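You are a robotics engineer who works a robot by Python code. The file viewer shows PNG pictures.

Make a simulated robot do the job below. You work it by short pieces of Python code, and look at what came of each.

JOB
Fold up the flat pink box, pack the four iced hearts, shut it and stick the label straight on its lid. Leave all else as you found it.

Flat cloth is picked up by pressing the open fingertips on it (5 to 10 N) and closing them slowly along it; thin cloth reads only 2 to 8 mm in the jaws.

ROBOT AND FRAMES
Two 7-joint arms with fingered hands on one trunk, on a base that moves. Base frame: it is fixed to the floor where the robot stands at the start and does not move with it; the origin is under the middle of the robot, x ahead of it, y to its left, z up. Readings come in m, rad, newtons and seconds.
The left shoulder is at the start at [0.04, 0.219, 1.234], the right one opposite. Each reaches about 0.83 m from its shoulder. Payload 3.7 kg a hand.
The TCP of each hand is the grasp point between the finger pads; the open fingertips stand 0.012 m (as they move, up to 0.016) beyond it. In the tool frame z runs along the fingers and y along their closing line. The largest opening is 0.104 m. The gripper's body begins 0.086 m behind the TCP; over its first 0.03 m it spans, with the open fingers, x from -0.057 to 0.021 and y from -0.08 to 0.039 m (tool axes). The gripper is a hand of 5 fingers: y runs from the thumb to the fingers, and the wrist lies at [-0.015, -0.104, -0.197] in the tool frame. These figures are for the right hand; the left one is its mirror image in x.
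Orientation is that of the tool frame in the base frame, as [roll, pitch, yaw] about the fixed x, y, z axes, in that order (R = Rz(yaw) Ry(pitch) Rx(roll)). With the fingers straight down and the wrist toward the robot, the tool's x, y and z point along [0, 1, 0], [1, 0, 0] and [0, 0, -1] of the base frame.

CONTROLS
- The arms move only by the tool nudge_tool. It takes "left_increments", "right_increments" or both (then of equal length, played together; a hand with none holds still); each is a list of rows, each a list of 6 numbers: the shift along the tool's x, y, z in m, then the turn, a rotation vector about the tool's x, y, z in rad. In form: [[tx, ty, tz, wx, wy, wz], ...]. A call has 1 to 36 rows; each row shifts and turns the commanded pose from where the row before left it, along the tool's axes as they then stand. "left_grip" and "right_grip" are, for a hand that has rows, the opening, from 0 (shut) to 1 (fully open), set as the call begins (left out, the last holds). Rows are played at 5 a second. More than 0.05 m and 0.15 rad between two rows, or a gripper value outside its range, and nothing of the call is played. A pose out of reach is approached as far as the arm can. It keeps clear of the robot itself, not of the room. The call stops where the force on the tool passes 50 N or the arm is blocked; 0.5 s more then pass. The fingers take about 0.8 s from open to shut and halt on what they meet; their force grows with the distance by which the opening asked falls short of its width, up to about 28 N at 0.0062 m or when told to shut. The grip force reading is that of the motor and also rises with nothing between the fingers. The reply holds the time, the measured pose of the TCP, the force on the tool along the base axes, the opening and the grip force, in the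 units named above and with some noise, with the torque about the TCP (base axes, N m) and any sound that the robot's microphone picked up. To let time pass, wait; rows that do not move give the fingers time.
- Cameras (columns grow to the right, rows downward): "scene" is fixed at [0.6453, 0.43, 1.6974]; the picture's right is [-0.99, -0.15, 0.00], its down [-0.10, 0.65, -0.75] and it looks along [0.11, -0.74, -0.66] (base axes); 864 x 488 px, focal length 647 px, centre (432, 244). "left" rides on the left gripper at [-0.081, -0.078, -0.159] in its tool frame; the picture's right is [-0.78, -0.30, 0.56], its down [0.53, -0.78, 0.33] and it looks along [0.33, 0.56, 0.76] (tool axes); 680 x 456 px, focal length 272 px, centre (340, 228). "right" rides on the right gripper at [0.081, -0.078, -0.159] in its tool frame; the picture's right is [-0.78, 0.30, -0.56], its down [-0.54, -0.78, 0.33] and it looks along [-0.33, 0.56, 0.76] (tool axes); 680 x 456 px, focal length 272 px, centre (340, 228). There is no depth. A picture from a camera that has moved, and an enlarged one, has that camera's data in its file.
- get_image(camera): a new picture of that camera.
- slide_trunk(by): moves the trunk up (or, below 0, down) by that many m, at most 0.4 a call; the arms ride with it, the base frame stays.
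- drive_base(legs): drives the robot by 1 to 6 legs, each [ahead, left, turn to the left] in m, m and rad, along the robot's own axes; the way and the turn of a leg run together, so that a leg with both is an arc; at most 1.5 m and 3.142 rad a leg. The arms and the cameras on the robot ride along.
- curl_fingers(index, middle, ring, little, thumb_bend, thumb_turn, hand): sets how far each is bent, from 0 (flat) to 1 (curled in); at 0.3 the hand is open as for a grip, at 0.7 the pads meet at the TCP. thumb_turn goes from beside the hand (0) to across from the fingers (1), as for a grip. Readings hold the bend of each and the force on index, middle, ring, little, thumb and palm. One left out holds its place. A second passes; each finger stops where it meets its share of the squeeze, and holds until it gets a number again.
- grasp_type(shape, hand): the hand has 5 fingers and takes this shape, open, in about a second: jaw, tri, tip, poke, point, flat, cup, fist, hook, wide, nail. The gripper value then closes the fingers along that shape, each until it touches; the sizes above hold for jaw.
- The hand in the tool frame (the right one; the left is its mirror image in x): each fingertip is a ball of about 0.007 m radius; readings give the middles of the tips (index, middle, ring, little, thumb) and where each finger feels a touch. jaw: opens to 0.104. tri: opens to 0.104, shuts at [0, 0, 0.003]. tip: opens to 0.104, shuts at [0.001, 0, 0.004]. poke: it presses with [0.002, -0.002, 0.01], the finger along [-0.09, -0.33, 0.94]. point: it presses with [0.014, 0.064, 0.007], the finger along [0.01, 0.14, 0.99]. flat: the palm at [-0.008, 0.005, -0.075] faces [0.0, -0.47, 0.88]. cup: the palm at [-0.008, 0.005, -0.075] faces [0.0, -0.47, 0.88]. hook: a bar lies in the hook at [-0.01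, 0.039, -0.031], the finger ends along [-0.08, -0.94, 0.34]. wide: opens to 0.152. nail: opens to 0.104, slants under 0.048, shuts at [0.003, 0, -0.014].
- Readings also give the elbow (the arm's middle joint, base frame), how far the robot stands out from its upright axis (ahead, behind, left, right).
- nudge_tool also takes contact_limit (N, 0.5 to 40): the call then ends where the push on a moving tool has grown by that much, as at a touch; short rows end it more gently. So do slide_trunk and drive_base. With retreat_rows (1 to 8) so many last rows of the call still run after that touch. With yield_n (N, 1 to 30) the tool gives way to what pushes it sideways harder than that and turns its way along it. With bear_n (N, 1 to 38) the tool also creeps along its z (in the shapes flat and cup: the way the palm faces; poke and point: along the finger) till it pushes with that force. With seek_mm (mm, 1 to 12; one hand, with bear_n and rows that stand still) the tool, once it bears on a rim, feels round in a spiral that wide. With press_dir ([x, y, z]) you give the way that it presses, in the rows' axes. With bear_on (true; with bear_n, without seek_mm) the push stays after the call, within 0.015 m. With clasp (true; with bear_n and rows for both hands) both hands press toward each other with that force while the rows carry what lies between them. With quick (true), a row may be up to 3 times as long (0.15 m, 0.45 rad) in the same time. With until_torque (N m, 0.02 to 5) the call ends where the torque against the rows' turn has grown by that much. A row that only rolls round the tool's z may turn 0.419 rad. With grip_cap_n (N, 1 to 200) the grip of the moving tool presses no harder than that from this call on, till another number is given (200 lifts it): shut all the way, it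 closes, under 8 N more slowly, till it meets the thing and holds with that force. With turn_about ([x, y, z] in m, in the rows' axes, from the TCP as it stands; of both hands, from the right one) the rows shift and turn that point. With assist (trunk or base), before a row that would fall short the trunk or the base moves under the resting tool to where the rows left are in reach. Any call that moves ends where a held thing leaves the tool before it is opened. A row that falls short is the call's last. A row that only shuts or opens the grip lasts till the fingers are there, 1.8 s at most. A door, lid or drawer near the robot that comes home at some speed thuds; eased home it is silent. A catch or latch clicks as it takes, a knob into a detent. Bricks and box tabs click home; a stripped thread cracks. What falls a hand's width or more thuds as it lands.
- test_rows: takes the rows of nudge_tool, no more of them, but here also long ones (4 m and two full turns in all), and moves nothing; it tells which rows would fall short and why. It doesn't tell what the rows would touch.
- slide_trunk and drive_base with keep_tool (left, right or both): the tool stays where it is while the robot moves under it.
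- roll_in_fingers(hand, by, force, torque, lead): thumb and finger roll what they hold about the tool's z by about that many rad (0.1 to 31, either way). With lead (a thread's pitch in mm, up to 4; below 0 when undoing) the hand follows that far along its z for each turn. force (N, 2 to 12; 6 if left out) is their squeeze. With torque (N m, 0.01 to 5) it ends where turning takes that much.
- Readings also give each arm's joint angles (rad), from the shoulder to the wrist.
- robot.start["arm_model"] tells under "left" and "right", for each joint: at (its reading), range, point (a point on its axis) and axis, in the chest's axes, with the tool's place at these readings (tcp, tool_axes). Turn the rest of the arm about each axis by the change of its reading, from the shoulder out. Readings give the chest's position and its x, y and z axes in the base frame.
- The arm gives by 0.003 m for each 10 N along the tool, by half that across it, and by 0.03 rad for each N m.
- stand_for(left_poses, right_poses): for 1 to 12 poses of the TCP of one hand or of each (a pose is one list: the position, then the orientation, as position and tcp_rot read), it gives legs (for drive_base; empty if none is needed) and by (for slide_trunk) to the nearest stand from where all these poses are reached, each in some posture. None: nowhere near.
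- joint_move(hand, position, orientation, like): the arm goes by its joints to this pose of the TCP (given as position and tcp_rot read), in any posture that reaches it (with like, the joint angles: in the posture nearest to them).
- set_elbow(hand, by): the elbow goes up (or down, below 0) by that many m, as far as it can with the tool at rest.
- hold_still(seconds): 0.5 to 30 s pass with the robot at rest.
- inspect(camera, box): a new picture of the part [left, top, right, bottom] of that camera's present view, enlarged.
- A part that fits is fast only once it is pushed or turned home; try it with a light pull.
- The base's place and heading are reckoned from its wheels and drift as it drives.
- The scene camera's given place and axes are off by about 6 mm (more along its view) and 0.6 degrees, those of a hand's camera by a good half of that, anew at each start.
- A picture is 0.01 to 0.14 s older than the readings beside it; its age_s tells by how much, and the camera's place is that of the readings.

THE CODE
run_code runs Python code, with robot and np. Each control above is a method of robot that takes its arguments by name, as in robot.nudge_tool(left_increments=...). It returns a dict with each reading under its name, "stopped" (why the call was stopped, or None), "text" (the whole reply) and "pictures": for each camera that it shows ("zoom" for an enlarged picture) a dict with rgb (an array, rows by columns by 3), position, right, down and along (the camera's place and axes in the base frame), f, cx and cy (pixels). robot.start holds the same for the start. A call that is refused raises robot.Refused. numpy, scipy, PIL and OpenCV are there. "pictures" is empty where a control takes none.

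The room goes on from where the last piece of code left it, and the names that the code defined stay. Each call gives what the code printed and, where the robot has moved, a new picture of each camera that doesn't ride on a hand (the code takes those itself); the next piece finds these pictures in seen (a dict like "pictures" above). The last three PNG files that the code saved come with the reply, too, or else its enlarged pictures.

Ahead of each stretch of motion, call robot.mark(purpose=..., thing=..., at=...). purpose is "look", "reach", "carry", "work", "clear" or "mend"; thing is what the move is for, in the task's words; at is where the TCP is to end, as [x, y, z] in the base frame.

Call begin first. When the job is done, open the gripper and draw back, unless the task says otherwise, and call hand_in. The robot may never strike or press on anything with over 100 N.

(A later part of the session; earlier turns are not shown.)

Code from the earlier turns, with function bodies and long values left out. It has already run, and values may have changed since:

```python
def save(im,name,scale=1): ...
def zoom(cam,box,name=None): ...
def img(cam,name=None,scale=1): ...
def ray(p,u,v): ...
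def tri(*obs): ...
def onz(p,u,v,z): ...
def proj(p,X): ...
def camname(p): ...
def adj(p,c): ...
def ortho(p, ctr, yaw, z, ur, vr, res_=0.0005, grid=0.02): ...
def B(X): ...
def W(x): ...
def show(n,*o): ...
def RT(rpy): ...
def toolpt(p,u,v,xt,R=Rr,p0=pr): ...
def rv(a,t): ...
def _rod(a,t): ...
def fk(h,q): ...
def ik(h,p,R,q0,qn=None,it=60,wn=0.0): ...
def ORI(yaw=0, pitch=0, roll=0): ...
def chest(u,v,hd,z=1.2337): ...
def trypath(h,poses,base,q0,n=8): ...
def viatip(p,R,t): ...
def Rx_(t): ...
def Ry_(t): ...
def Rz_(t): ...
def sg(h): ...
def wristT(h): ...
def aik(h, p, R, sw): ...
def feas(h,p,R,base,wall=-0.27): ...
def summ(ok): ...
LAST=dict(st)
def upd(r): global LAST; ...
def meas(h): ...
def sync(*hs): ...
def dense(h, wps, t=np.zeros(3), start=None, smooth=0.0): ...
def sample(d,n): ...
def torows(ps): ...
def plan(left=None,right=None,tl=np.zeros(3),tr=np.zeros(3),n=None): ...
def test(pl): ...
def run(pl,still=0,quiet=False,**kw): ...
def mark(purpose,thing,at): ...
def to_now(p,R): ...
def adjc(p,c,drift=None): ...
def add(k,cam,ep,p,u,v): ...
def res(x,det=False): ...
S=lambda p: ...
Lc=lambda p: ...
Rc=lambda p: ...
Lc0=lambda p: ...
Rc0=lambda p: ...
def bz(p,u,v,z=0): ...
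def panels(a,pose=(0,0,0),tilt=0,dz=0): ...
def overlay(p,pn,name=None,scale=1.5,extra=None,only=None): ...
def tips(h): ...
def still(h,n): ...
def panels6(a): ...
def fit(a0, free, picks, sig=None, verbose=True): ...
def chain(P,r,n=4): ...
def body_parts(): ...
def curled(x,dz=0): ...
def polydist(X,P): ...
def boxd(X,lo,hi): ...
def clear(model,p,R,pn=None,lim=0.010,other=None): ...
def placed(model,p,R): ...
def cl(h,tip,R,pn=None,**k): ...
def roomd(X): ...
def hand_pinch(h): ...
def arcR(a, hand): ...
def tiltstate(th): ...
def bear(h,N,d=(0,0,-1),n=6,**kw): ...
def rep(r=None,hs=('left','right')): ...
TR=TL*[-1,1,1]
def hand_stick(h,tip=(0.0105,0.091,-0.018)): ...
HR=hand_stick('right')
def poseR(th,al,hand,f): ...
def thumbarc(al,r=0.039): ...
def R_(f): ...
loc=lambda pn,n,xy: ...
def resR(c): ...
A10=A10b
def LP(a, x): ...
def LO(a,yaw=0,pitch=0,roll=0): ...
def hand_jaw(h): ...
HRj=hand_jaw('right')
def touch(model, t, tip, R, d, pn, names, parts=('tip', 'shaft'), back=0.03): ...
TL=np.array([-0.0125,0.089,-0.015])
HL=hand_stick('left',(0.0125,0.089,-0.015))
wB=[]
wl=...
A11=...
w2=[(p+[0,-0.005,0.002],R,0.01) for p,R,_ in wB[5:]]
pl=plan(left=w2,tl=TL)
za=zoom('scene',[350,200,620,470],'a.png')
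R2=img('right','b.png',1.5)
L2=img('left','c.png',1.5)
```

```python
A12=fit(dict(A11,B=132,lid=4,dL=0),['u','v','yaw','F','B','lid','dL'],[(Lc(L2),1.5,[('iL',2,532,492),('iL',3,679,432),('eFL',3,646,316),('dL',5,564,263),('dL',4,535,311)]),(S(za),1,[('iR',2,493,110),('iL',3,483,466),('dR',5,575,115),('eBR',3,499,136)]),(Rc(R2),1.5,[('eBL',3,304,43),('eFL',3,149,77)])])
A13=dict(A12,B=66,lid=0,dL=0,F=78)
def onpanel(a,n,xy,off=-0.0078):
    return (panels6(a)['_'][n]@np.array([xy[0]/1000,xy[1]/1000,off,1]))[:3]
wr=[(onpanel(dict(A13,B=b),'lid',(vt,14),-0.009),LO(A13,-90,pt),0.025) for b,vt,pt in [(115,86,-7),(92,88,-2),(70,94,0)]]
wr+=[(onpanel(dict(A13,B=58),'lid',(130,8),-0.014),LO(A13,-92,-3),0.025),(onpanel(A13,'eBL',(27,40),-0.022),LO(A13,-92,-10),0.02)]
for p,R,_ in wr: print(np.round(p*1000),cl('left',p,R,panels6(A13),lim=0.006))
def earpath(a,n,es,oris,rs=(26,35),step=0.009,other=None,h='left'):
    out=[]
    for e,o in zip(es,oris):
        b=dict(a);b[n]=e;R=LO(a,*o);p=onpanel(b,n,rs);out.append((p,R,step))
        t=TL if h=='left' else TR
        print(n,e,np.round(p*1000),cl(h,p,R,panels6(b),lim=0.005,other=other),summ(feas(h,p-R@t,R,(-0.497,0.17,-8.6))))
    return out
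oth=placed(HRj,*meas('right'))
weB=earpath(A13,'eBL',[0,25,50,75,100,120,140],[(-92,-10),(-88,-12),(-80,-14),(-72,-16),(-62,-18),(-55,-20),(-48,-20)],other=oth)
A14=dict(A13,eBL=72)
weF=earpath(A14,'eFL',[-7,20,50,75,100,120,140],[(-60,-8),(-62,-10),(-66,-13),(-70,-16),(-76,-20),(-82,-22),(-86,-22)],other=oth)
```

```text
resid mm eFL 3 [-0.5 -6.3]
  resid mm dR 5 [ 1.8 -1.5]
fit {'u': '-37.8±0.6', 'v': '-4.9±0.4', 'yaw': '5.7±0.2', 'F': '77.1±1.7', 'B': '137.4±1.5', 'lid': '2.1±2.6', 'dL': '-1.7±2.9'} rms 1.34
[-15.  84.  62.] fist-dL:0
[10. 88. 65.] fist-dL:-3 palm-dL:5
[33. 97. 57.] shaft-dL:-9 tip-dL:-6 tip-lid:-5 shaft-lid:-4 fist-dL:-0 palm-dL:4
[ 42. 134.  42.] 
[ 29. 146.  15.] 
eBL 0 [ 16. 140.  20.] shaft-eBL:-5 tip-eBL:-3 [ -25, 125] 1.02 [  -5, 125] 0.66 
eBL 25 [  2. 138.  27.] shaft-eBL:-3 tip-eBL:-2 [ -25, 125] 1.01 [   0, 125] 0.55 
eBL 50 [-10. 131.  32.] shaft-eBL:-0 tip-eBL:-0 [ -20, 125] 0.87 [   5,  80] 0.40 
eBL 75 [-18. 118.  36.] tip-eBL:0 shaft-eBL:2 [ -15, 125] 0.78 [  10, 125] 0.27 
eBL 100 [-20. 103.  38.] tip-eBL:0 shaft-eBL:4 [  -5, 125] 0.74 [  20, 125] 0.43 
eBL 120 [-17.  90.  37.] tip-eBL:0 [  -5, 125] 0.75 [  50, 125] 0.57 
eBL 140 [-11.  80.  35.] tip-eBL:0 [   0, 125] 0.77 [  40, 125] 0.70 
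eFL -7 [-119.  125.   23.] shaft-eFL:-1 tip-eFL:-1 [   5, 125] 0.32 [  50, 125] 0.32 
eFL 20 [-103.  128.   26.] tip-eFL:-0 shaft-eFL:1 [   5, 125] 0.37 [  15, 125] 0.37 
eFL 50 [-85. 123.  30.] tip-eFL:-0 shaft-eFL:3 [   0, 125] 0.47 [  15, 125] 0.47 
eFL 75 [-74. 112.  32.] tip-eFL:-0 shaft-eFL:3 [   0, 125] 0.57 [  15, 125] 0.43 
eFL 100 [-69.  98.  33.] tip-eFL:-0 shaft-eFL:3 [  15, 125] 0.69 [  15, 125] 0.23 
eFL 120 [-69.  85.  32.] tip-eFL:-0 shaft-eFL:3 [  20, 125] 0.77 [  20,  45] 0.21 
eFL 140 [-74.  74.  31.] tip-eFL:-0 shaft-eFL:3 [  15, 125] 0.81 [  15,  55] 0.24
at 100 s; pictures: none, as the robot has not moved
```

```python
sync('left')
mark('reach','left back ear of the pink box',wr[-1][0]-wr[-1][1]@TL)
r=run(plan(left=wr,tl=TL));rep(hs=('right',))
za=zoom('scene',[350,200,620,470]);R2=img('right');L2=img('left')
pn=panels6(A13);overlay(S(za),pn,'a.png');overlay(Rc(R2),pn,'b.png');overlay(Lc(L2),pn,'c.png')
```

```text
extra {'right_still pressing with': 13, 'right_touch': [None, [-0.0092, 0.0616, 0.0116], None, None, None]}
left tcp [0.0353 0.2384 0.0161] err [-0.5  1.5 -0.1] 0.004 F [ 0.3  0.5 -0.1] M [-0.    0.01 -0.03] w 0.0401 ff [0.0, 0.1, 0.0, 0.0, 0.0, 0.0]
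    q [0.96, 0.562, -1.138, 1.297, 1.396, -1.161, -0.801] elbow [-0.174  0.5    0.257] index [ 24.2 152.8  13.1] [-0.0167, 0.0839, -0.012]
right tcp [-0.1148 -0.0289  0.0007] err [2.8 2.1 0.6] 0.006 F [-0.6 -0.3 12.3] M [-0.02 -0.8  -0.03] w 0.0977 ff [0.0, 12.4, 0.0, 0.0, 0.0, 0.0]
    q [-0.086, 0.431, -0.421, 2.119, 0.084, -1.059, 0.368] elbow [-0.514 -0.174  0.117] index [-56.9 -17.3   8.1] [0.0051, 0.0592, 0.0029]
at 104 s; pictures: scene, a.png, b.png, c.png
```

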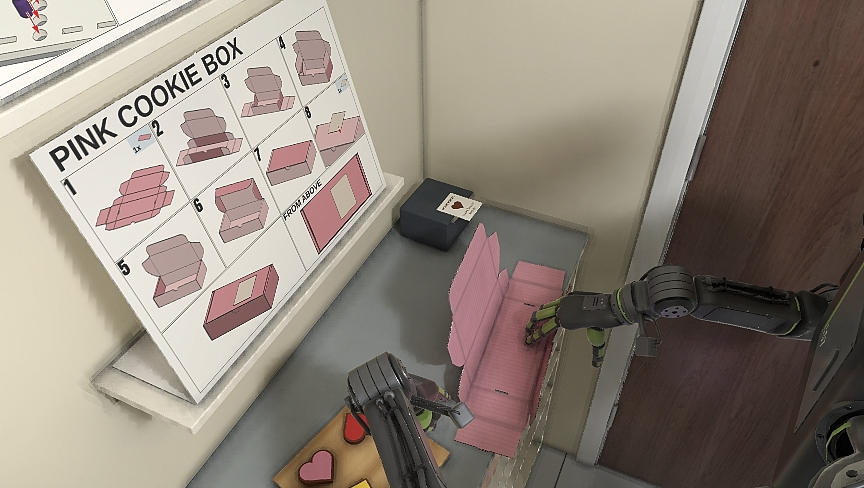

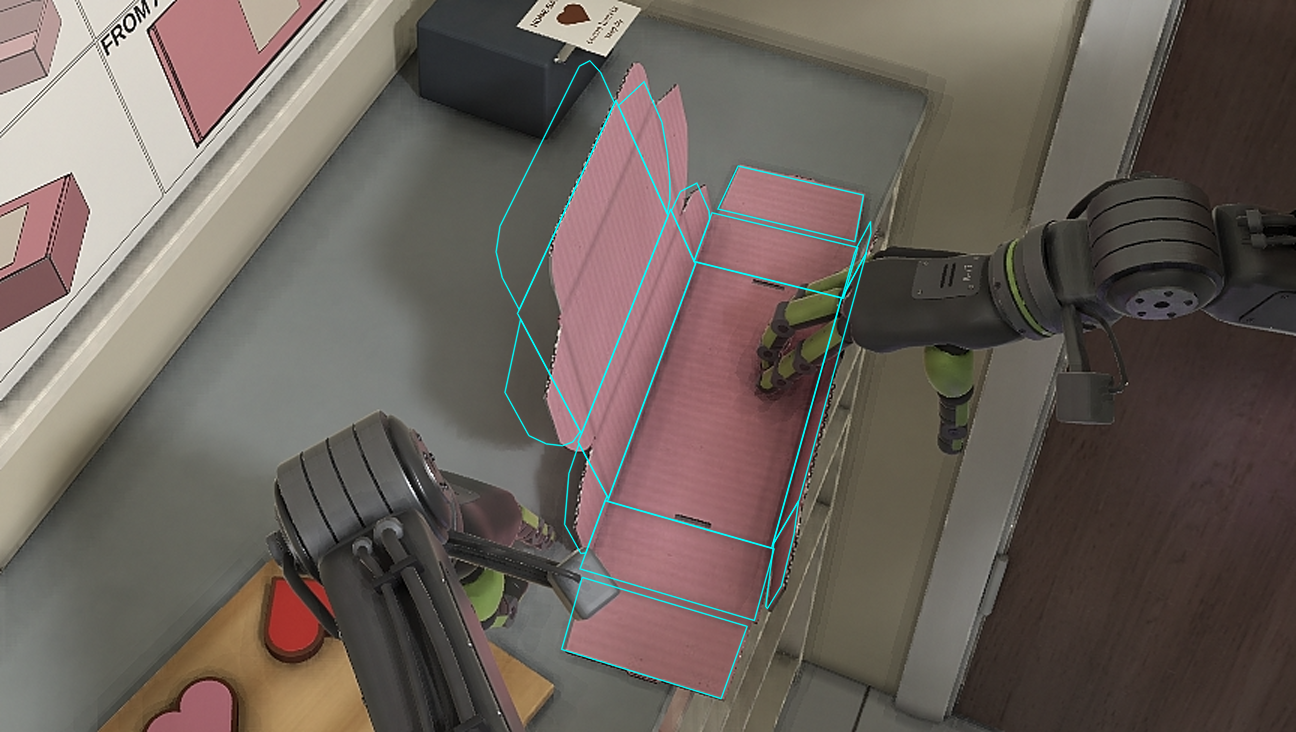

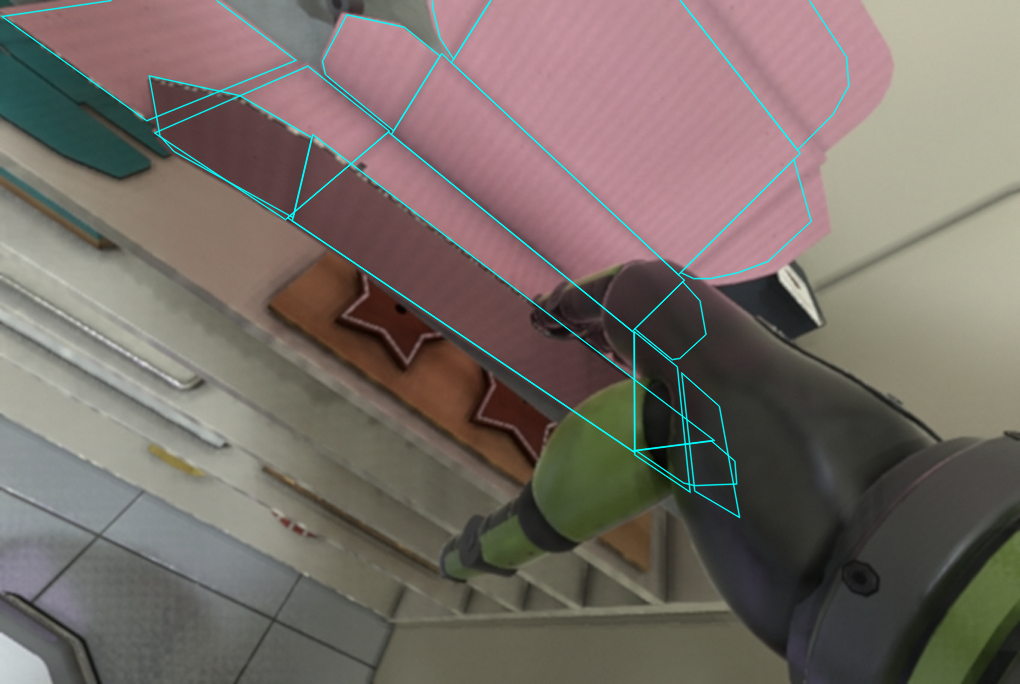

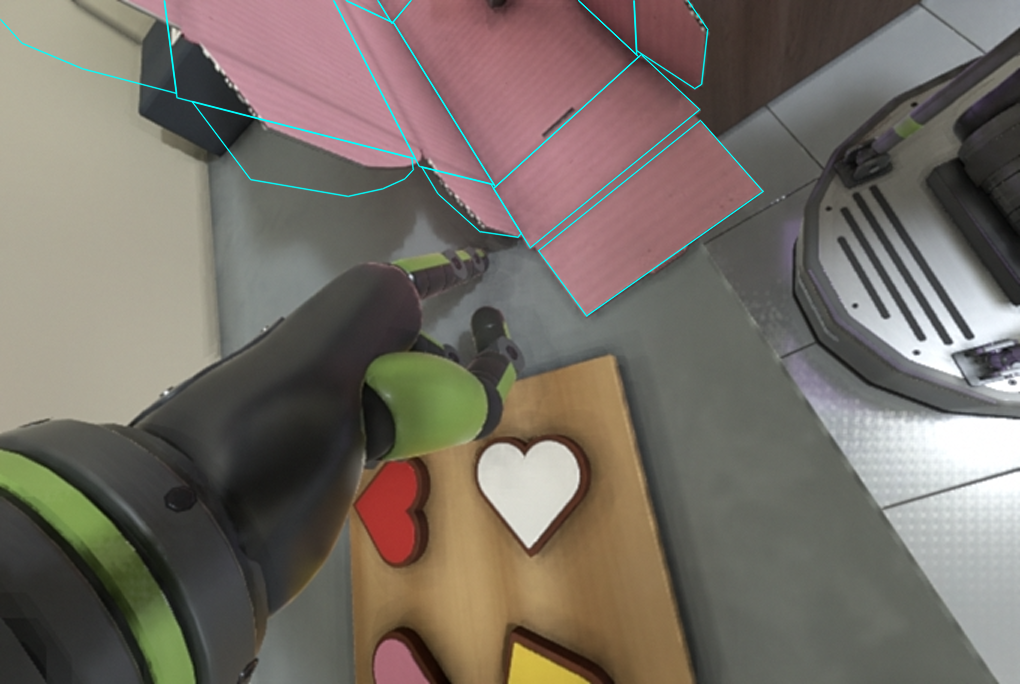

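```python
A13=fit(dict(A13,B=76),['u','v','yaw','F','B','lid'],[(Lc(L2),1.5,[('iL',2,586,316),('iL',3,763,191),('eFL',3,708,30),('dL',5,258,119),('eBL',3,482,224)]),(S(za),1.5,[('iR',2,740,166),('iL',2,565,651),('iL',3,723,697),('dR',5,679,85),('dL',5,546,398)]),(Rc(R2),1.5,[('eBL',3,337,13),('eFL',3,149,77),('dR',5,830,231),('lid',3,826,159)])])
def settip(h,t=None):
    global TL,TR,HL,HR
    t=np.array(LAST[h+'_fingertips'][0] if t is None else t)
    if h=='left': TL=t;HL=hand_stick('left',t*[-1,1,1])
    else: TR=t;HR=hand_stick('right',t)
    print(h,'tip',t)
settip('left',(-0.0155,0.084,-0.012))
weB=earpath(A13,'eBL',[0,25,50,75,100,120,140],[(-92,-10),(-88,-12),(-80,-14),(-72,-16),(-62,-18),(-55,-20),(-48,-20)],rs=(25,34),other=oth)
sync('left');pl=plan(left=weB,tl=TL);r=test(pl)
```

```text
resid mm dL 5 [2.7 0.5]
  resid mm dR 5 [-0.6 -2.8]
  resid mm eBL 3 [ 2.9 -0.1]
  resid mm dR 5 [3.2 0.3]
fit {'u': '-38.6±0.7', 'v': '-4.7±0.4', 'yaw': '5.7±0.2', 'F': '79.4±1.8', 'B': '73.7±2.3', 'lid': '4.2±3.7'} rms 1.24
left tip [-0.0155  0.084  -0.012 ]
eBL 0 [ 12. 139.  22.] shaft-eBL:-4 tip-eBL:-2 [ -25, 125] 1.01 [  -5, 125] 0.64 
eBL 25 [ -2. 137.  26.] shaft-eBL:-1 tip-eBL:-1 [ -20, 125] 1.00 [   0, 125] 0.54 
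eBL 50 [-14. 130.  30.] tip-eBL:0 shaft-eBL:0 [ -20, 125] 0.88 [   5,  75] 0.39 
eBL 75 [-23. 117.  32.] tip-eBL:-0 shaft-eBL:2 [ -15, 125] 0.79 [  10, 125] 0.28 
eBL 100 [-25. 102.  34.] tip-eBL:-0 shaft-eBL:3 [  -5, 125] 0.75 [  20, 125] 0.43 
eBL 120 [-22.  91.  33.] tip-eBL:-0 shaft-eBL:4 [   0, 125] 0.76 [  50, 125] 0.57 
eBL 140 [-16.  80.  32.] tip-eBL:-0 shaft-eBL:4 [   0, 125] 0.78 [  40, 125] 0.70 
rows 16 TEST: every row is in reach
left fingertips at the last pose, as now bent (base frame): [[0.646, -0.231, 0.854], [0.633, -0.157, 0.927], [0.646, -0.149, 0.933], [0.657, -0.144, 0.938], [0.622, -0.194, 0.886]]
at 107 s; pictures: scene
```

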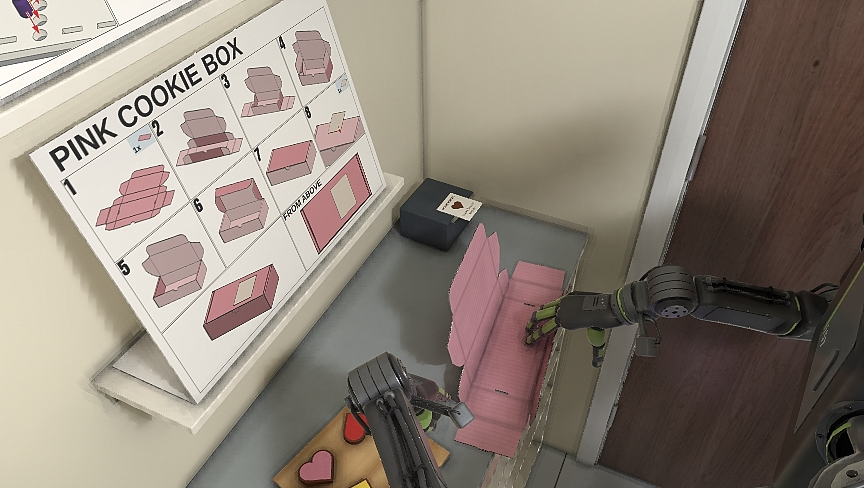

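```python
mark('work','left back ear of the pink box',pl['left'][-1][0])
r=run(pl,contact_limit=4.5);rep(hs=('right',))
za=zoom('scene',[400,260,600,470]);R2=img('right');L2=img('left')
pn=panels6(dict(A13,eBL=140));save(za['rgb'],'a.png');overlay(Rc(R2),pn,'b.png',only=('eBL','B'));overlay(Lc(L2),pn,'c.png',only=('eBL','B'))
```

```text
extra {'left_touch': [[-0.0143, 0.0908, -0.0099], None, None, None, None], 'right_still pressing with': 13, 'right_touch': [None, [-0.0083, 0.0615, 0.0108], None, None, None]}
left tcp [-0.0679  0.1461  0.0492] err [-0.7 -1.7  0.2] 0.004 F [0.  0.  0.6] M [ 0.02 -0.01  0.01] w 0.0399 ff [0.3, 0.0, 0.0, 0.0, 0.1, 0.0]
    q [0.937, 0.419, -1.222, 1.74, 0.846, -1.461, 0.585] elbow [-0.169  0.455  0.241] index [-18.7  78.2  30.6] [-0.0175, 0.0834, -0.0105]
right tcp [-0.1149 -0.0288  0.0009] err [2.7 2.2 0.8] 0.008 F [-1.  -1.2 12.9] M [-0.05 -0.78 -0.04] w 0.0979 ff [0.0, 12.5, 0.0, 0.1, 0.0, 0.0]
    q [-0.086, 0.431, -0.421, 2.119, 0.084, -1.058, 0.368] elbow [-0.514 -0.174  0.117] index [-57.1 -17.2   8.5] [0.0051, 0.0592, 0.0029]
at 116 s; pictures: scene, a.png, b.png, c.png
```

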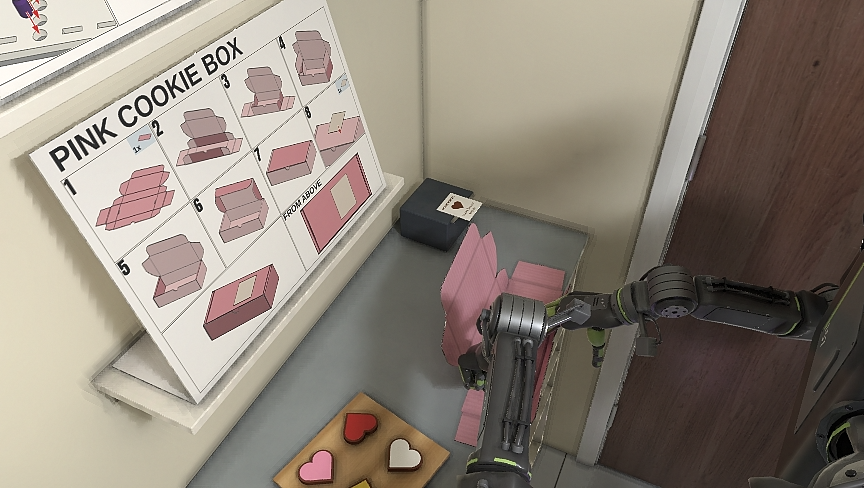

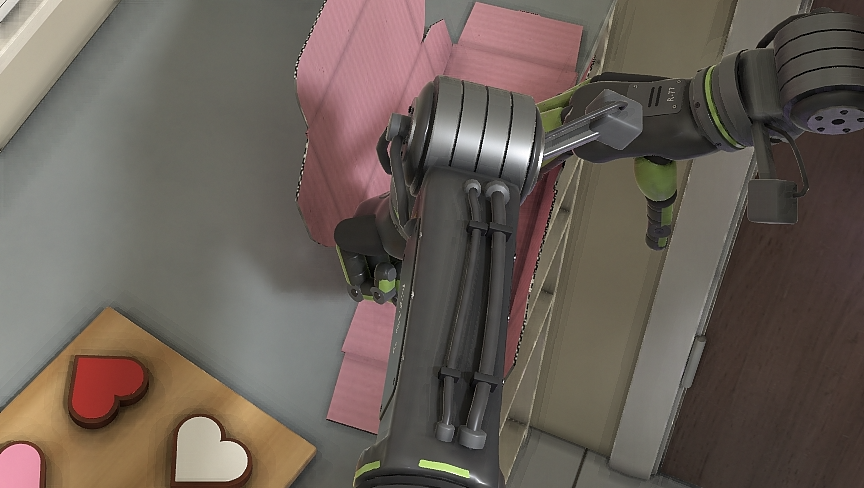

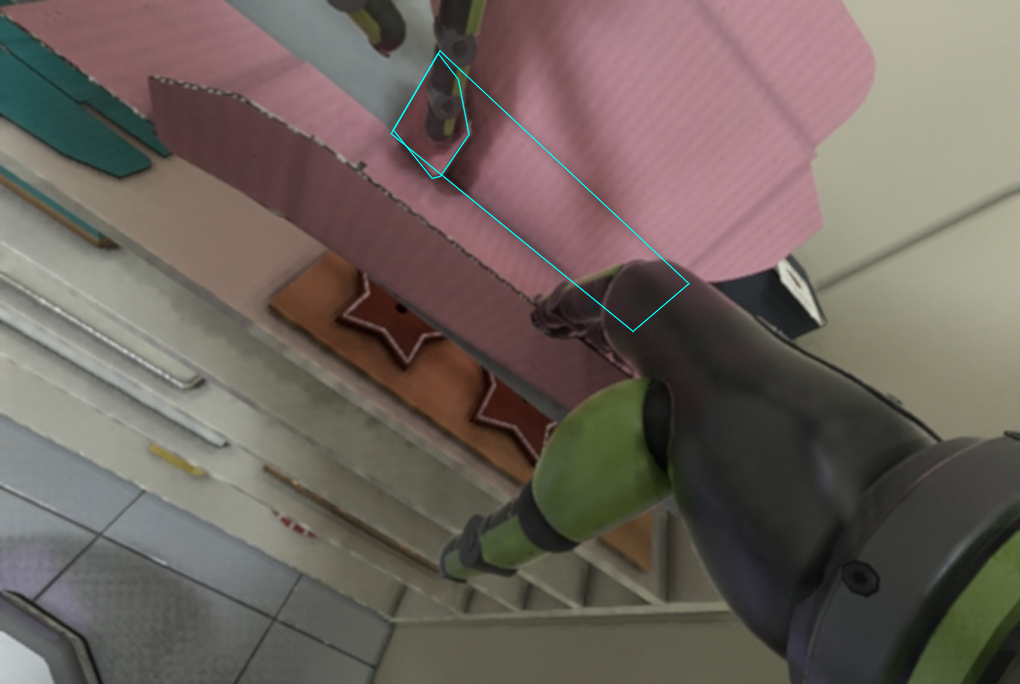

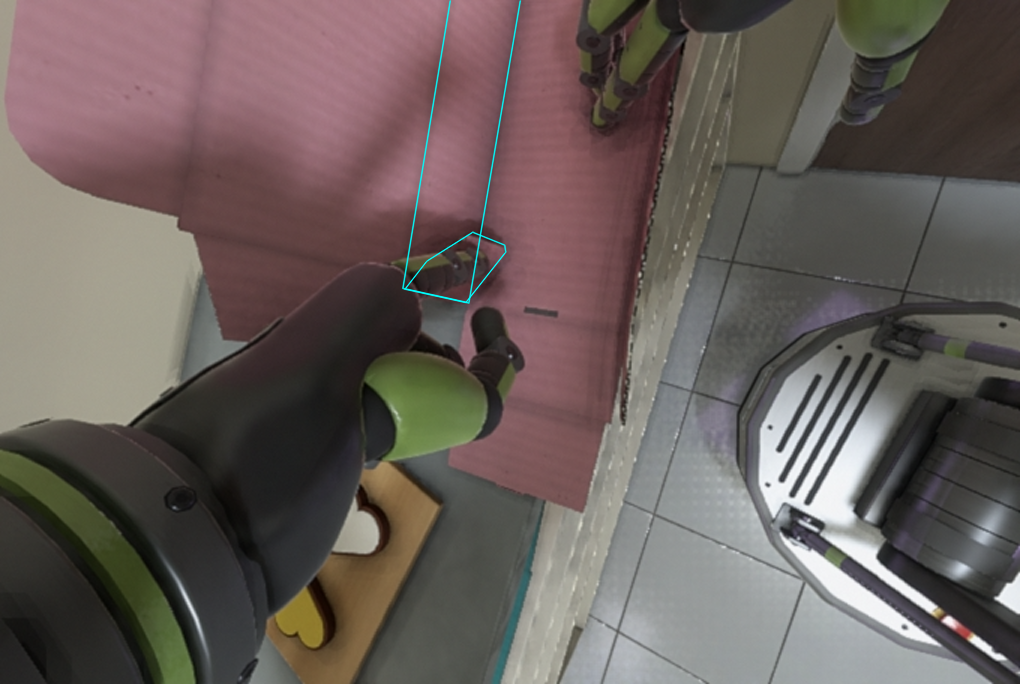

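```python
A14=dict(A13,eBL=74,F=78)
weF=earpath(A14,'eFL',[-7,20,50,75,100,120,142],[(-55,-8),(-58,-10),(-63,-13),(-68,-16),(-75,-20),(-81,-22),(-86,-22)],rs=(25,34),other=oth,step=0.012)
wt_=[(onpanel(dict(A13,eBL=105),'eBL',(26,35),-0.01),LO(A13,-50,-18),0.02),(onpanel(dict(A13,eBL=66),'eBL',(27,38),-0.014),LO(A13,-52,-14),0.025),(LP(A13,(-25,168,34)),LO(A13,-54,-10)),(LP(A13,(-72,168,28)),LO(A13,-55,-8)),(onpanel(A14,'eFL',(25,36),-0.016),LO(A13,-55,-8),0.02)]
sync('left')
for p,R in sample(dense('left',wt_,TL),16)[4:]:
    c=clear(HL,p,R,panels6(A14),lim=0.006,other=oth)
    if c: print(np.round((p+R@TL)*1000),c)
r=test(plan(left=wt_+weF,tl=TL));assert 'short' not in r['text']
mark('reach','left front ear of the pink box',wt_[-1][0]-wt_[-1][1]@TL)
r=run(plan(left=wt_,tl=TL))
Lb=img('left','a.png',1.5)
mark('work','left front ear of the pink box',weF[-1][0]-weF[-1][1]@TL)
r=run(plan(left=weF,tl=TL));rep(hs=('right',))
R2=img('right');L2=img('left')
pn=panels6(dict(A14,eFL=140));overlay(Rc(R2),pn,'b.png',only=('eBL','eFL'));overlay(Lc(L2),pn,'c.png',only=('eBL','eFL'))
```

```text
eFL -7 [-119.  124.   22.] shaft-eFL:-1 tip-eFL:-1 [   5, 125] 0.30 [  45, 125] 0.28 
eFL 20 [-104.  128.   25.] tip-eFL:0 shaft-eFL:0 [   5, 125] 0.36 [  50, 125] 0.36 
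eFL 50 [-87. 122.  29.] tip-eFL:0 shaft-eFL:2 [   5, 125] 0.47 [  15, 125] 0.47 
eFL 75 [-76. 112.  31.] tip-eFL:0 shaft-eFL:2 [   0, 125] 0.57 [  15, 125] 0.45 
eFL 100 [-71.  98.  31.] tip-eFL:0 shaft-eFL:3 [  10, 125] 0.70 [  15, 125] 0.25 
eFL 120 [-71.  86.  31.] tip-eFL:0 shaft-eFL:3 [  15, 125] 0.78 [  15,  45] 0.21 
eFL 142 [-76.  73.  30.] tip-eFL:-0 shaft-eFL:3 [  15, 125] 0.83 [  15,  55] 0.24 
[-24. 115.  34.] tip-eBL:-3 shaft-eBL:-2
[-127.  142.   24.] tip-eFL:5
[-127.  133.   22.] tip-eFL:5 shaft-eFL:5
rows 17 TEST: every row is in reach
left fingertips at the last pose, as now bent (base frame): [[0.588, -0.217, 0.851], [0.623, -0.154, 0.928], [0.638, -0.156, 0.934], [0.65, -0.159, 0.938], [0.592, -0.175, 0.886]]
extra {'right_still pressing with': 13, 'right_touch': [None, [-0.009, 0.0619, 0.0121], None, None, None]}
left tcp [-0.1703  0.1988  0.0197] err [ 0.7  0.  -0.1] 0.006 F [ 0.   0.3 -0.8] M [-0.02  0.02 -0.01] w 0.0398 ff [0.0, 0.1, 0.0, 0.0, 0.0, 0.1]
    q [0.642, 0.742, -1.271, 2.225, 0.527, -1.251, 0.656] elbow [-0.248  0.557  0.219] index [-129.1  123.5   18.5] [-0.0175, 0.0834, -0.0105]
extra {'left_touch': [[-0.0223, 0.0909, -0.0102], None, None, None, None], 'right_still pressing with': 13, 'right_touch': [None, [-0.009, 0.0627, 0.0119], None, None, None]}
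left tcp [-0.0732  0.1562  0.05  ] err [ 1.2 -1.1 -0.2] 0.002 F [ 0.2 -0.1  0.2] M [-0.04  0.02  0.02] w 0.0398 ff [0.3, 0.0, 0.0, 0.1, 0.0, 0.1]
    q [1.028, 0.44, -1.311, 1.682, 1.114, -1.37, -0.096] elbow [-0.155  0.46   0.263] index [-76.9  73.1  28.5] [-0.0175, 0.0834, -0.0105]
right tcp [-0.1149 -0.029   0.0008] err [2.6 2.  0.7] 0.010 F [-0.9 -0.1 14.1] M [-0.01 -0.89  0.  ] w 0.0979 ff [0.0, 13.7, 0.1, 0.0, 0.1, 0.1]
    q [-0.089, 0.433, -0.421, 2.114, 0.084, -1.047, 0.368] elbow [-0.512 -0.176  0.122] index [-57.1 -17.5   8.5] [0.0051, 0.0592, 0.0029]
at 126 s; pictures: scene, a.png, b.png, c.png
```

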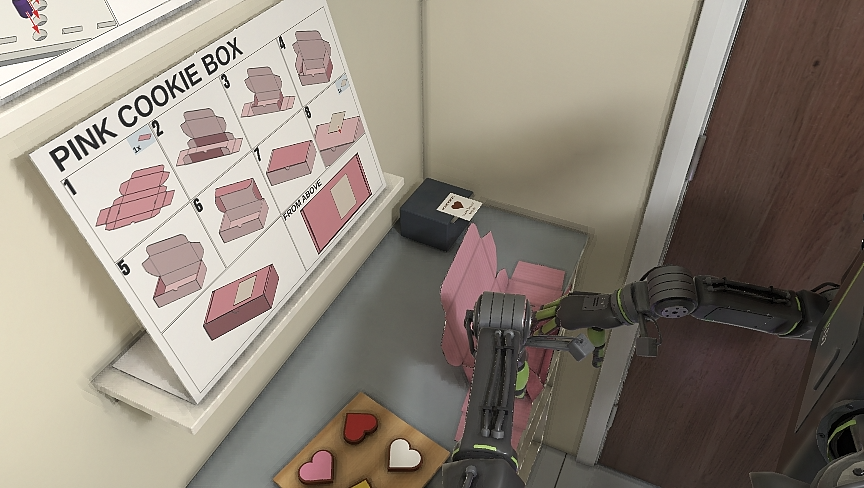

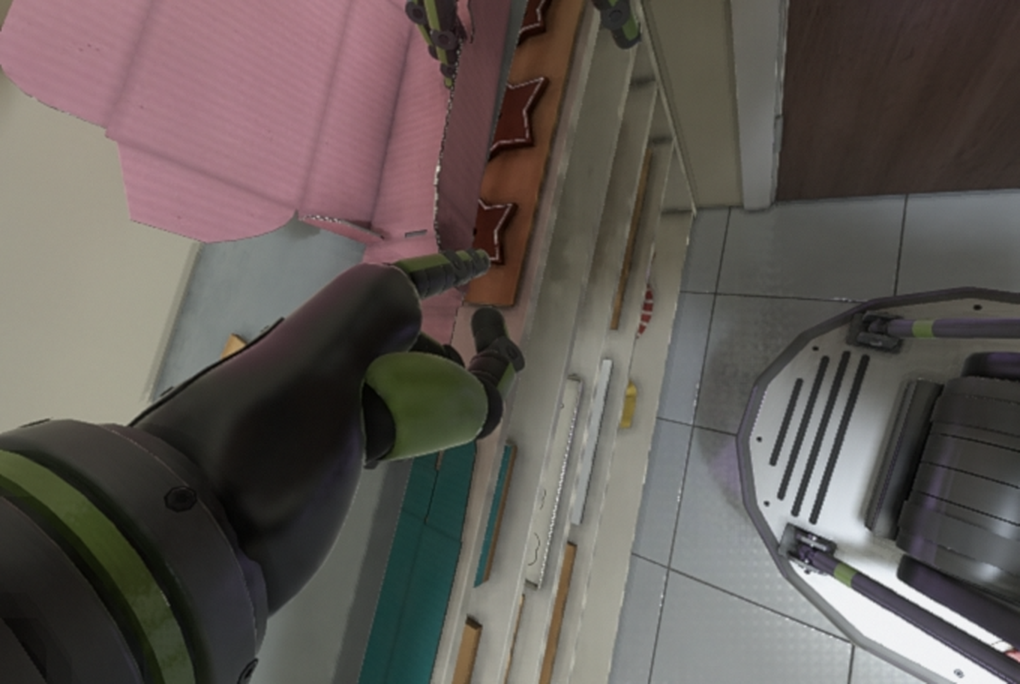

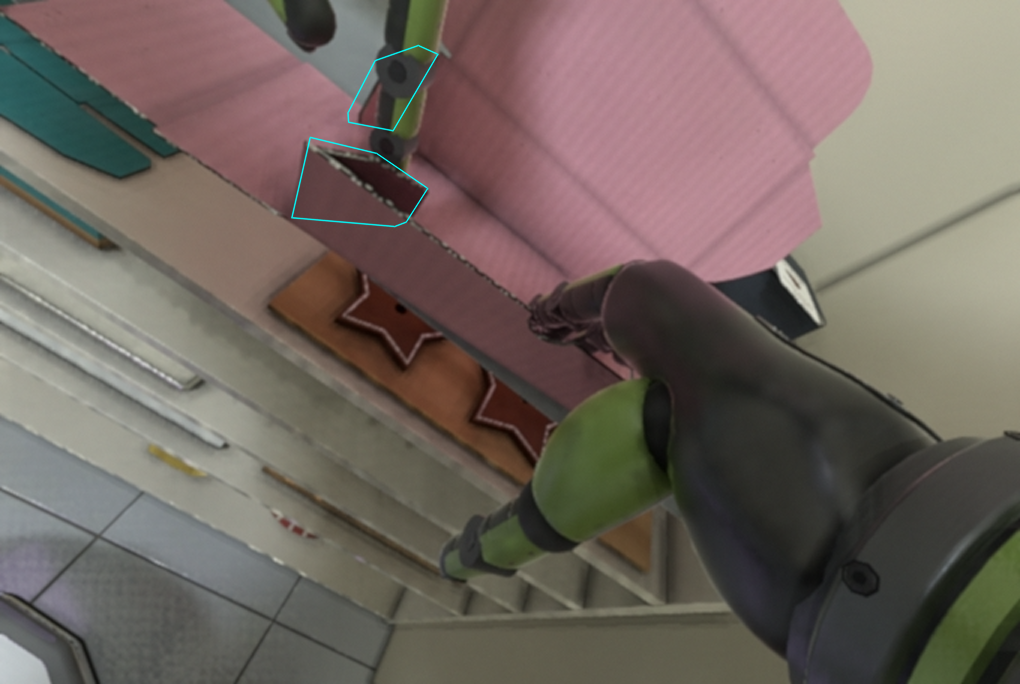

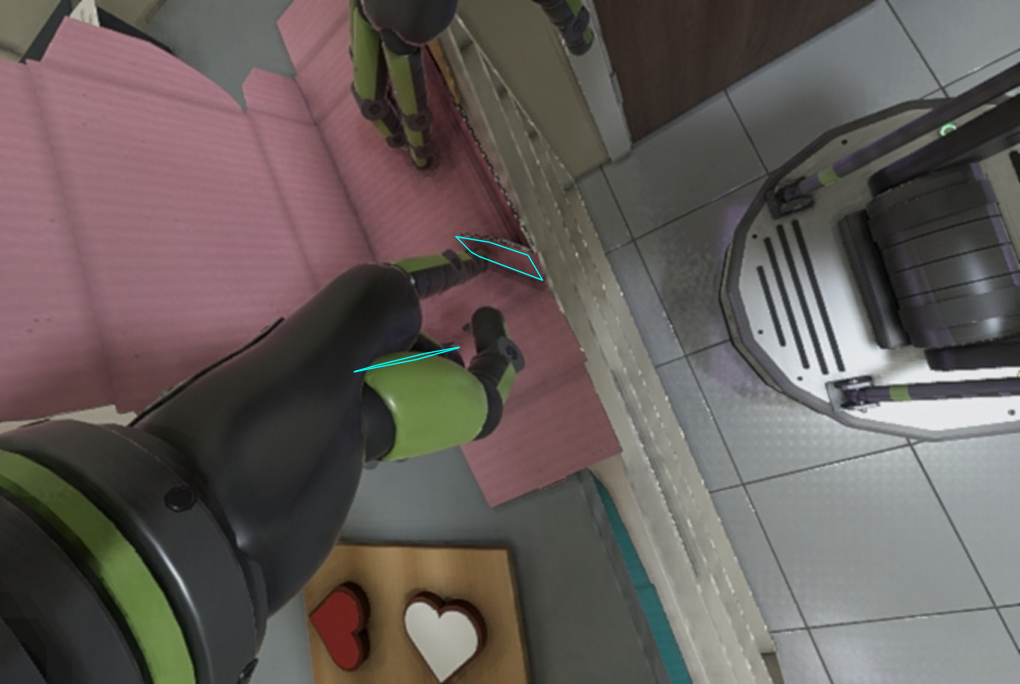

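```python
A15=fit(dict(A14,eBL=85,B=71,lid=3),['B','eBL','lid'],[(Lc(Lb),1.5,[('eBL',3,381,236),('dL',5,131,219),('lid',2,105,136)]),(Rc(R2),1.5,[('dR',5,821,224),('lid',3,815,156)])])
A15.update(eFL=86,F=77)
settip('left',(-0.0175,0.0834,-0.0105))
def flappath(a,m,spec,h,other=None,step=0.012):
    out=[];t_=1 if m=='L' else -1;mod,t=(HL,TL) if h=='left' else (HR,TR)
    for th,x,r_,o in spec:
        b=dict(a);b['o'+m]=th;pn=panels6(b);R=LO(a,*o);M=pn['_']['o'+m];tip=(M@np.array([x/1000,r_/1000,0,1]))[:3]
        tp=touch(mod,t,tip,R,M[:3,2],pn,('o'+m,'i'+m),back=0.05);out.append((tp,R,step))
        print(th,np.round(tp*1000),'gap %.0f'%(1000*np.linalg.norm(tip-tp)),cl(h,tp,R,pn,lim=0.005,other=other),summ(feas(h,tp-R@t,R,(-0.497,0.17,-8.6))))
    return out
wU=flappath(A15,'L',[(0,-34,80,(-42,27)),(10,-34,80,(-42,27)),(20,-32,80,(-44,26)),(35,-20,80,(-48,22)),(52,-10,82,(-54,16)),(72,-4,82,(-60,10)),(90,0,82,(-64,4))],'left',oth)
p0,Ru,_=wU[0]
back=Rz_(np.radians(A15['yaw']-20))@np.array([-1,0,0.])
wt_=[(onpanel(dict(A15,eFL=105),'eFL',(26,35),-0.011),LO(A15,-80,-18),0.02),(onpanel(dict(A15,eFL=75),'eFL',(27,36),-0.02),LO(A15,-70,-10),0.025),(LP(A15,(-72,178,30)),LO(A15,-52,12)),(p0+back*0.035+[0,0,-0.004],Ru,0.025),(p0+[0,0,-0.004],Ru,0.012)]
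sync('left')
for p,R in sample(dense('left',wt_,TL),20)[3:]:
    c=clear(HL,p,R,panels6(A15),lim=0.006,other=oth)
    if c: print(np.round((p+R@TL)*1000),c)
r=test(plan(left=wt_+wU,tl=TL))
```

```text
resid mm eBL 3 [-12.2  -0.5]
  resid mm lid 2 [ 3.1 -0.5]
  resid mm dR 5 [2.3 3.5]
fit {'B': '86.3±2.9', 'eBL': '71.6±1.8', 'lid': '-22.2±3.7'} rms 3.73
left tip [-0.0175  0.0834 -0.0105]
0 [-91. 176. -21.] gap 21 shaft-iL:-0 tip-table:5 [  -5, 125] 0.60 [  -5, 125] 0.60 
10 [-91. 178.  -3.] gap 17 shaft-iL:-0 [  -5, 125] 0.53 [  -5, 125] 0.53 
20 [-89. 177.  13.] gap 15 shaft-iL:-0 tip-iL:5 [  -5, 125] 0.47 [  -5, 125] 0.47 
35 [-76. 169.  37.] gap 10 shaft-iL:-0 tip-iL:2 [   0, 125] 0.39 [   0, 125] 0.39 
52 [-65. 155.  60.] gap 7 tip-iL:-0 shaft-iL:0 [   0, 120] 0.35 [   0, 120] 0.33 
72 [-56. 132.  75.] gap 7 tip-iL:-0 shaft-iL:4 [   0, 125] 0.38 [   0,  95] 0.31 
90 [-50. 108.  82.] gap 7 tip-iL:-0 [   0, 125] 0.45 [   0, 120] 0.45 
[-72. 106.  33.] tip-eFL:-0 shaft-eFL:2
[-91. 176. -25.] shaft-iL:2 tip-table:5
rows 25 TEST: every row is in reach
left fingertips at the last pose, as now bent (base frame): [[0.624, -0.192, 0.904], [0.626, -0.094, 0.944], [0.64, -0.088, 0.949], [0.652, -0.084, 0.954], [0.609, -0.141, 0.916]]
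at 129 s; pictures: scene
```

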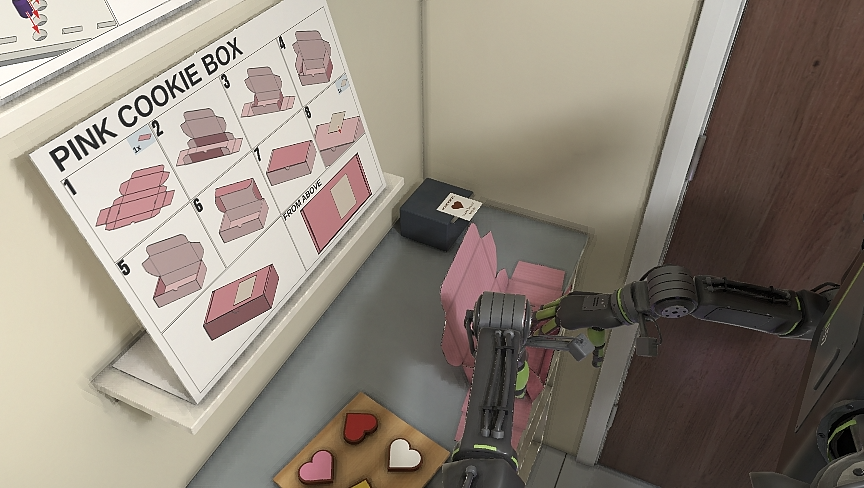

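```python
A15.update(B=71,lid=3,eBL=85)
mark('reach','left side wall of the pink box',p0-Ru@TL)
r=run(plan(left=wt_[:3],tl=TL),quiet=True)
Lb=img('left')
r=run(plan(left=wt_[3:],tl=TL))
R2=img('right');L2=img('left');za=zoom('scene',[400,260,600,480])
pn=panels6(A15);overlay(S(za),pn,'a.png',extra=tips('left')[:1]);overlay(Rc(R2),pn,'b.png',only=('eBL','eFL','iL','F','B'),extra=tips('left')[:1]);overlay(Lc(Lb),pn,'c.png',only=('eBL','eFL','iL','F','B','lid'))
```

```text
extra {'right_still pressing with': 13, 'right_touch': [None, [-0.0088, 0.0621, 0.0107], None, None, None]}
extra {'right_still pressing with': 13, 'right_touch': [None, [-0.009, 0.0623, 0.0109], None, None, None]}
left tcp [-0.137   0.235  -0.0718] err [-0.4  3.3  0.7] 0.005 F [-0.  -0.6 -0.2] M [ 0.   -0.01  0.02] w 0.0399 ff [0.0, 0.0, 0.0, 0.1, 0.0, 0.0]
    q [-0.201, 0.695, -0.752, 1.902, -0.709, -0.353, 1.182] elbow [-0.436  0.578  0.163] index [-91.1 179.7 -24.8] [-0.0175, 0.0834, -0.0105]
at 136 s; pictures: scene, a.png, b.png, c.png
```

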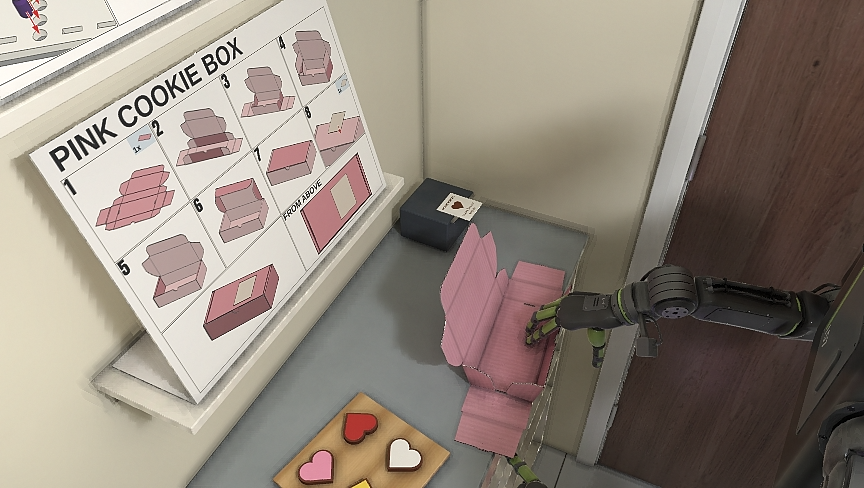

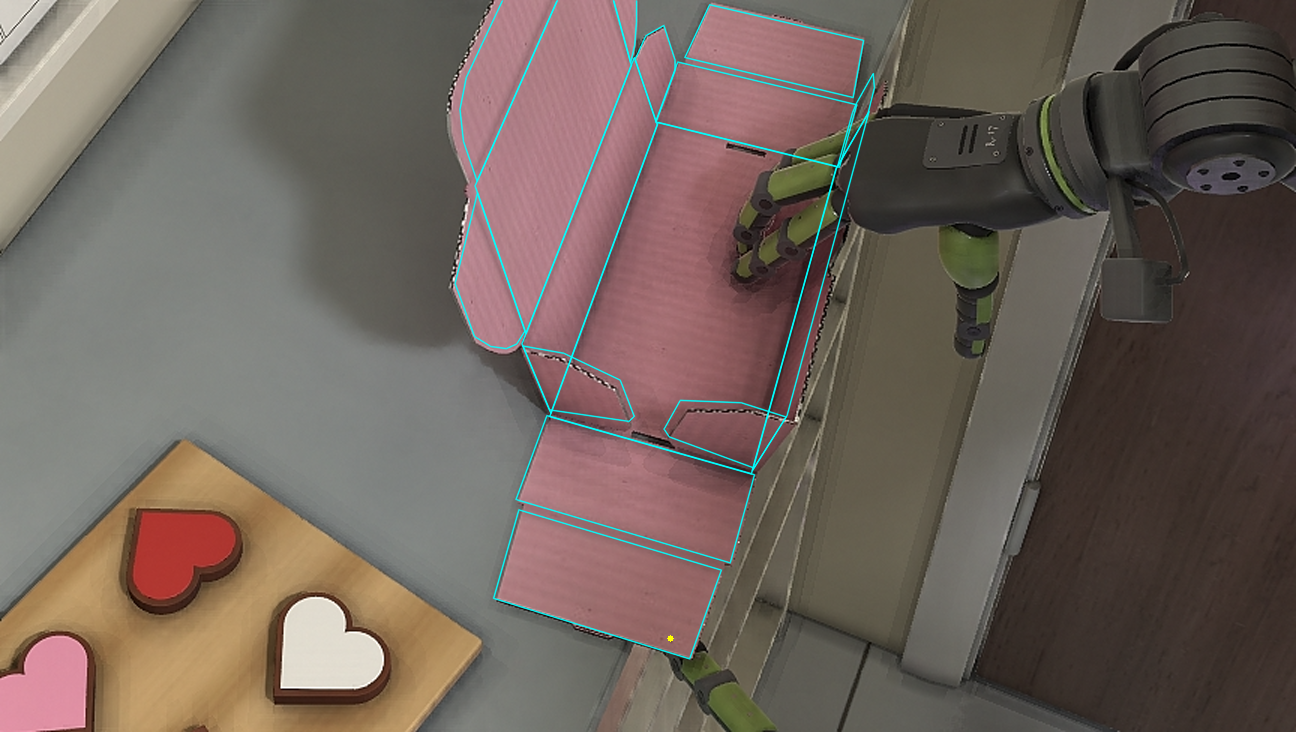

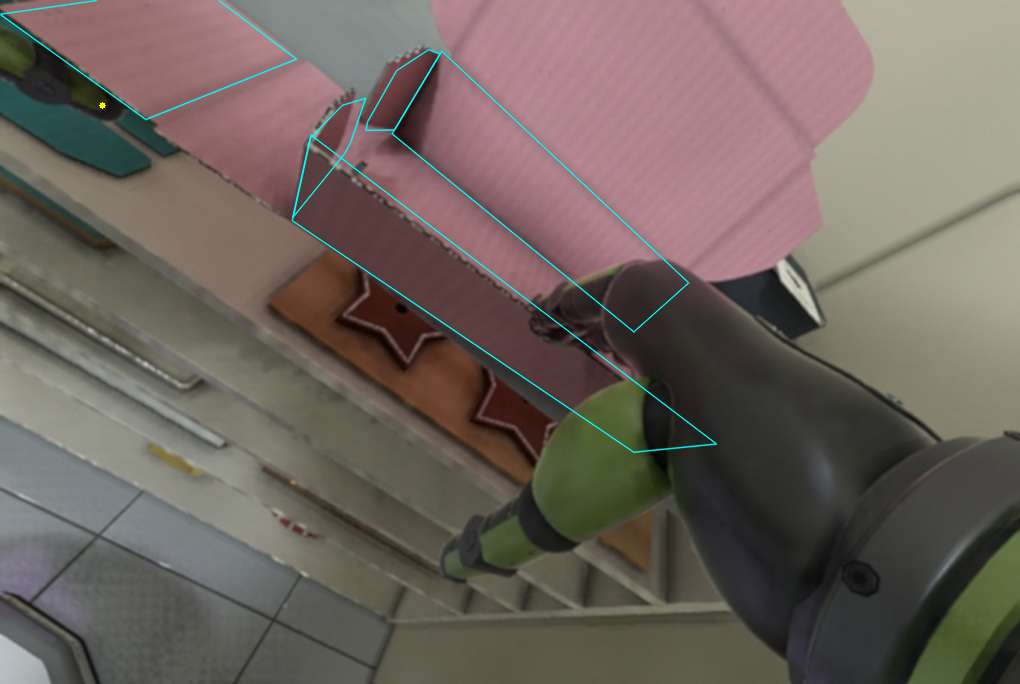

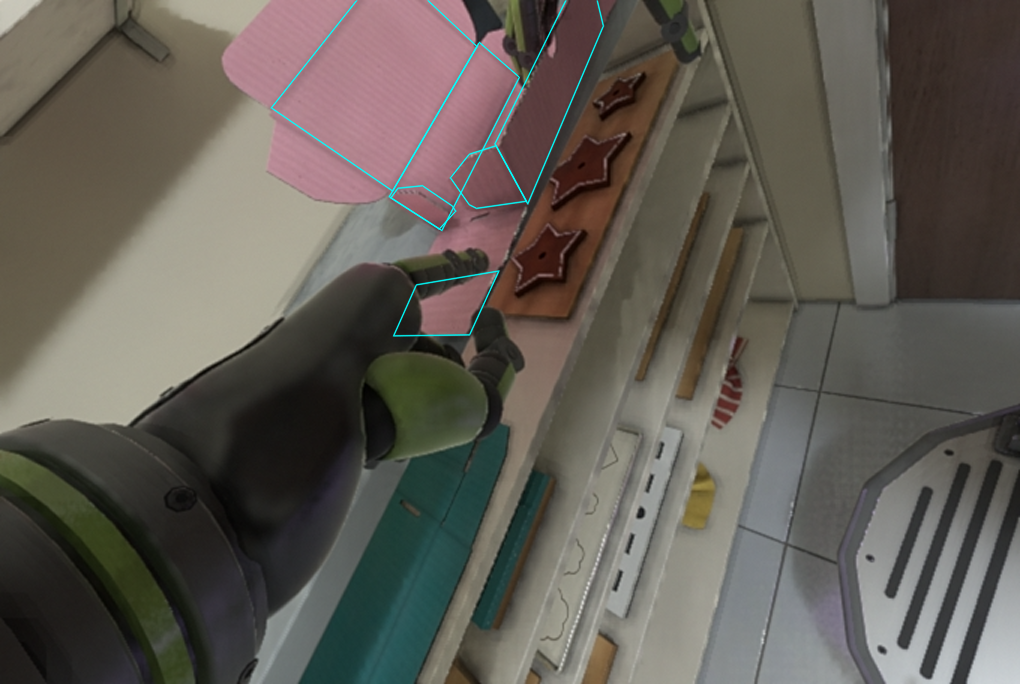

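```python
A15.update(F=71,eBL=77,eFL=76)
sync('left')
wU2=[(p+np.array([0.002,-0.002,0.002])*(0<i<5),R,s_) for i,(p,R,s_) in enumerate(wU)]
mark('work','left side wall of the pink box',wU[-1][0]-wU[-1][1]@TL)
r=run(plan(left=wU2[1:],tl=TL));rep(hs=('right',))
R2=img('right');L2=img('left');za=zoom('scene',[400,260,600,480])
pn=panels6(dict(A15,oL=88,eBL=90,eFL=90));save(za['rgb'],'a.png',1.3);overlay(Rc(R2),pn,'b.png',only=('eBL','eFL','iL','oL'),extra=tips('left')[:1]);overlay(Lc(L2),pn,'c.png',only=('iL','oL','F'))
```

```text
extra {'left_touch': [[-0.0215, 0.0903, -0.0102], None, None, None, None], 'right_still pressing with': 13, 'right_touch': [None, [-0.0089, 0.0609, 0.0111], None, None, None]}
left tcp [-0.0798  0.1856  0.0651] err [-1.6 -1.5 -0.4] 0.009 F [-0.3  0.5  0.1] M [0.   0.02 0.06] w 0.0398 ff [0.4, 0.0, 0.0, 0.0, 0.0, 0.1]
    q [0.922, 0.834, -1.363, 2.07, 0.766, -0.853, 0.443] elbow [-0.212  0.576  0.275] index [-51.4 106.3  81.7] [-0.0175, 0.0834, -0.0105]
right tcp [-0.1146 -0.029   0.0001] err [3.  1.9 0. ] 0.010 F [-0.2 -0.7 13.7] M [-0.03 -0.89 -0.05] w 0.0978 ff [0.1, 13.6, 0.0, 0.0, 0.1, 0.0]
    q [-0.087, 0.431, -0.421, 2.115, 0.08, -1.049, 0.368] elbow [-0.512 -0.173  0.122] index [-56.8 -17.5   7.8] [0.0051, 0.0592, 0.0029]
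at 142 s; pictures: scene, a.png, b.png, c.png
```

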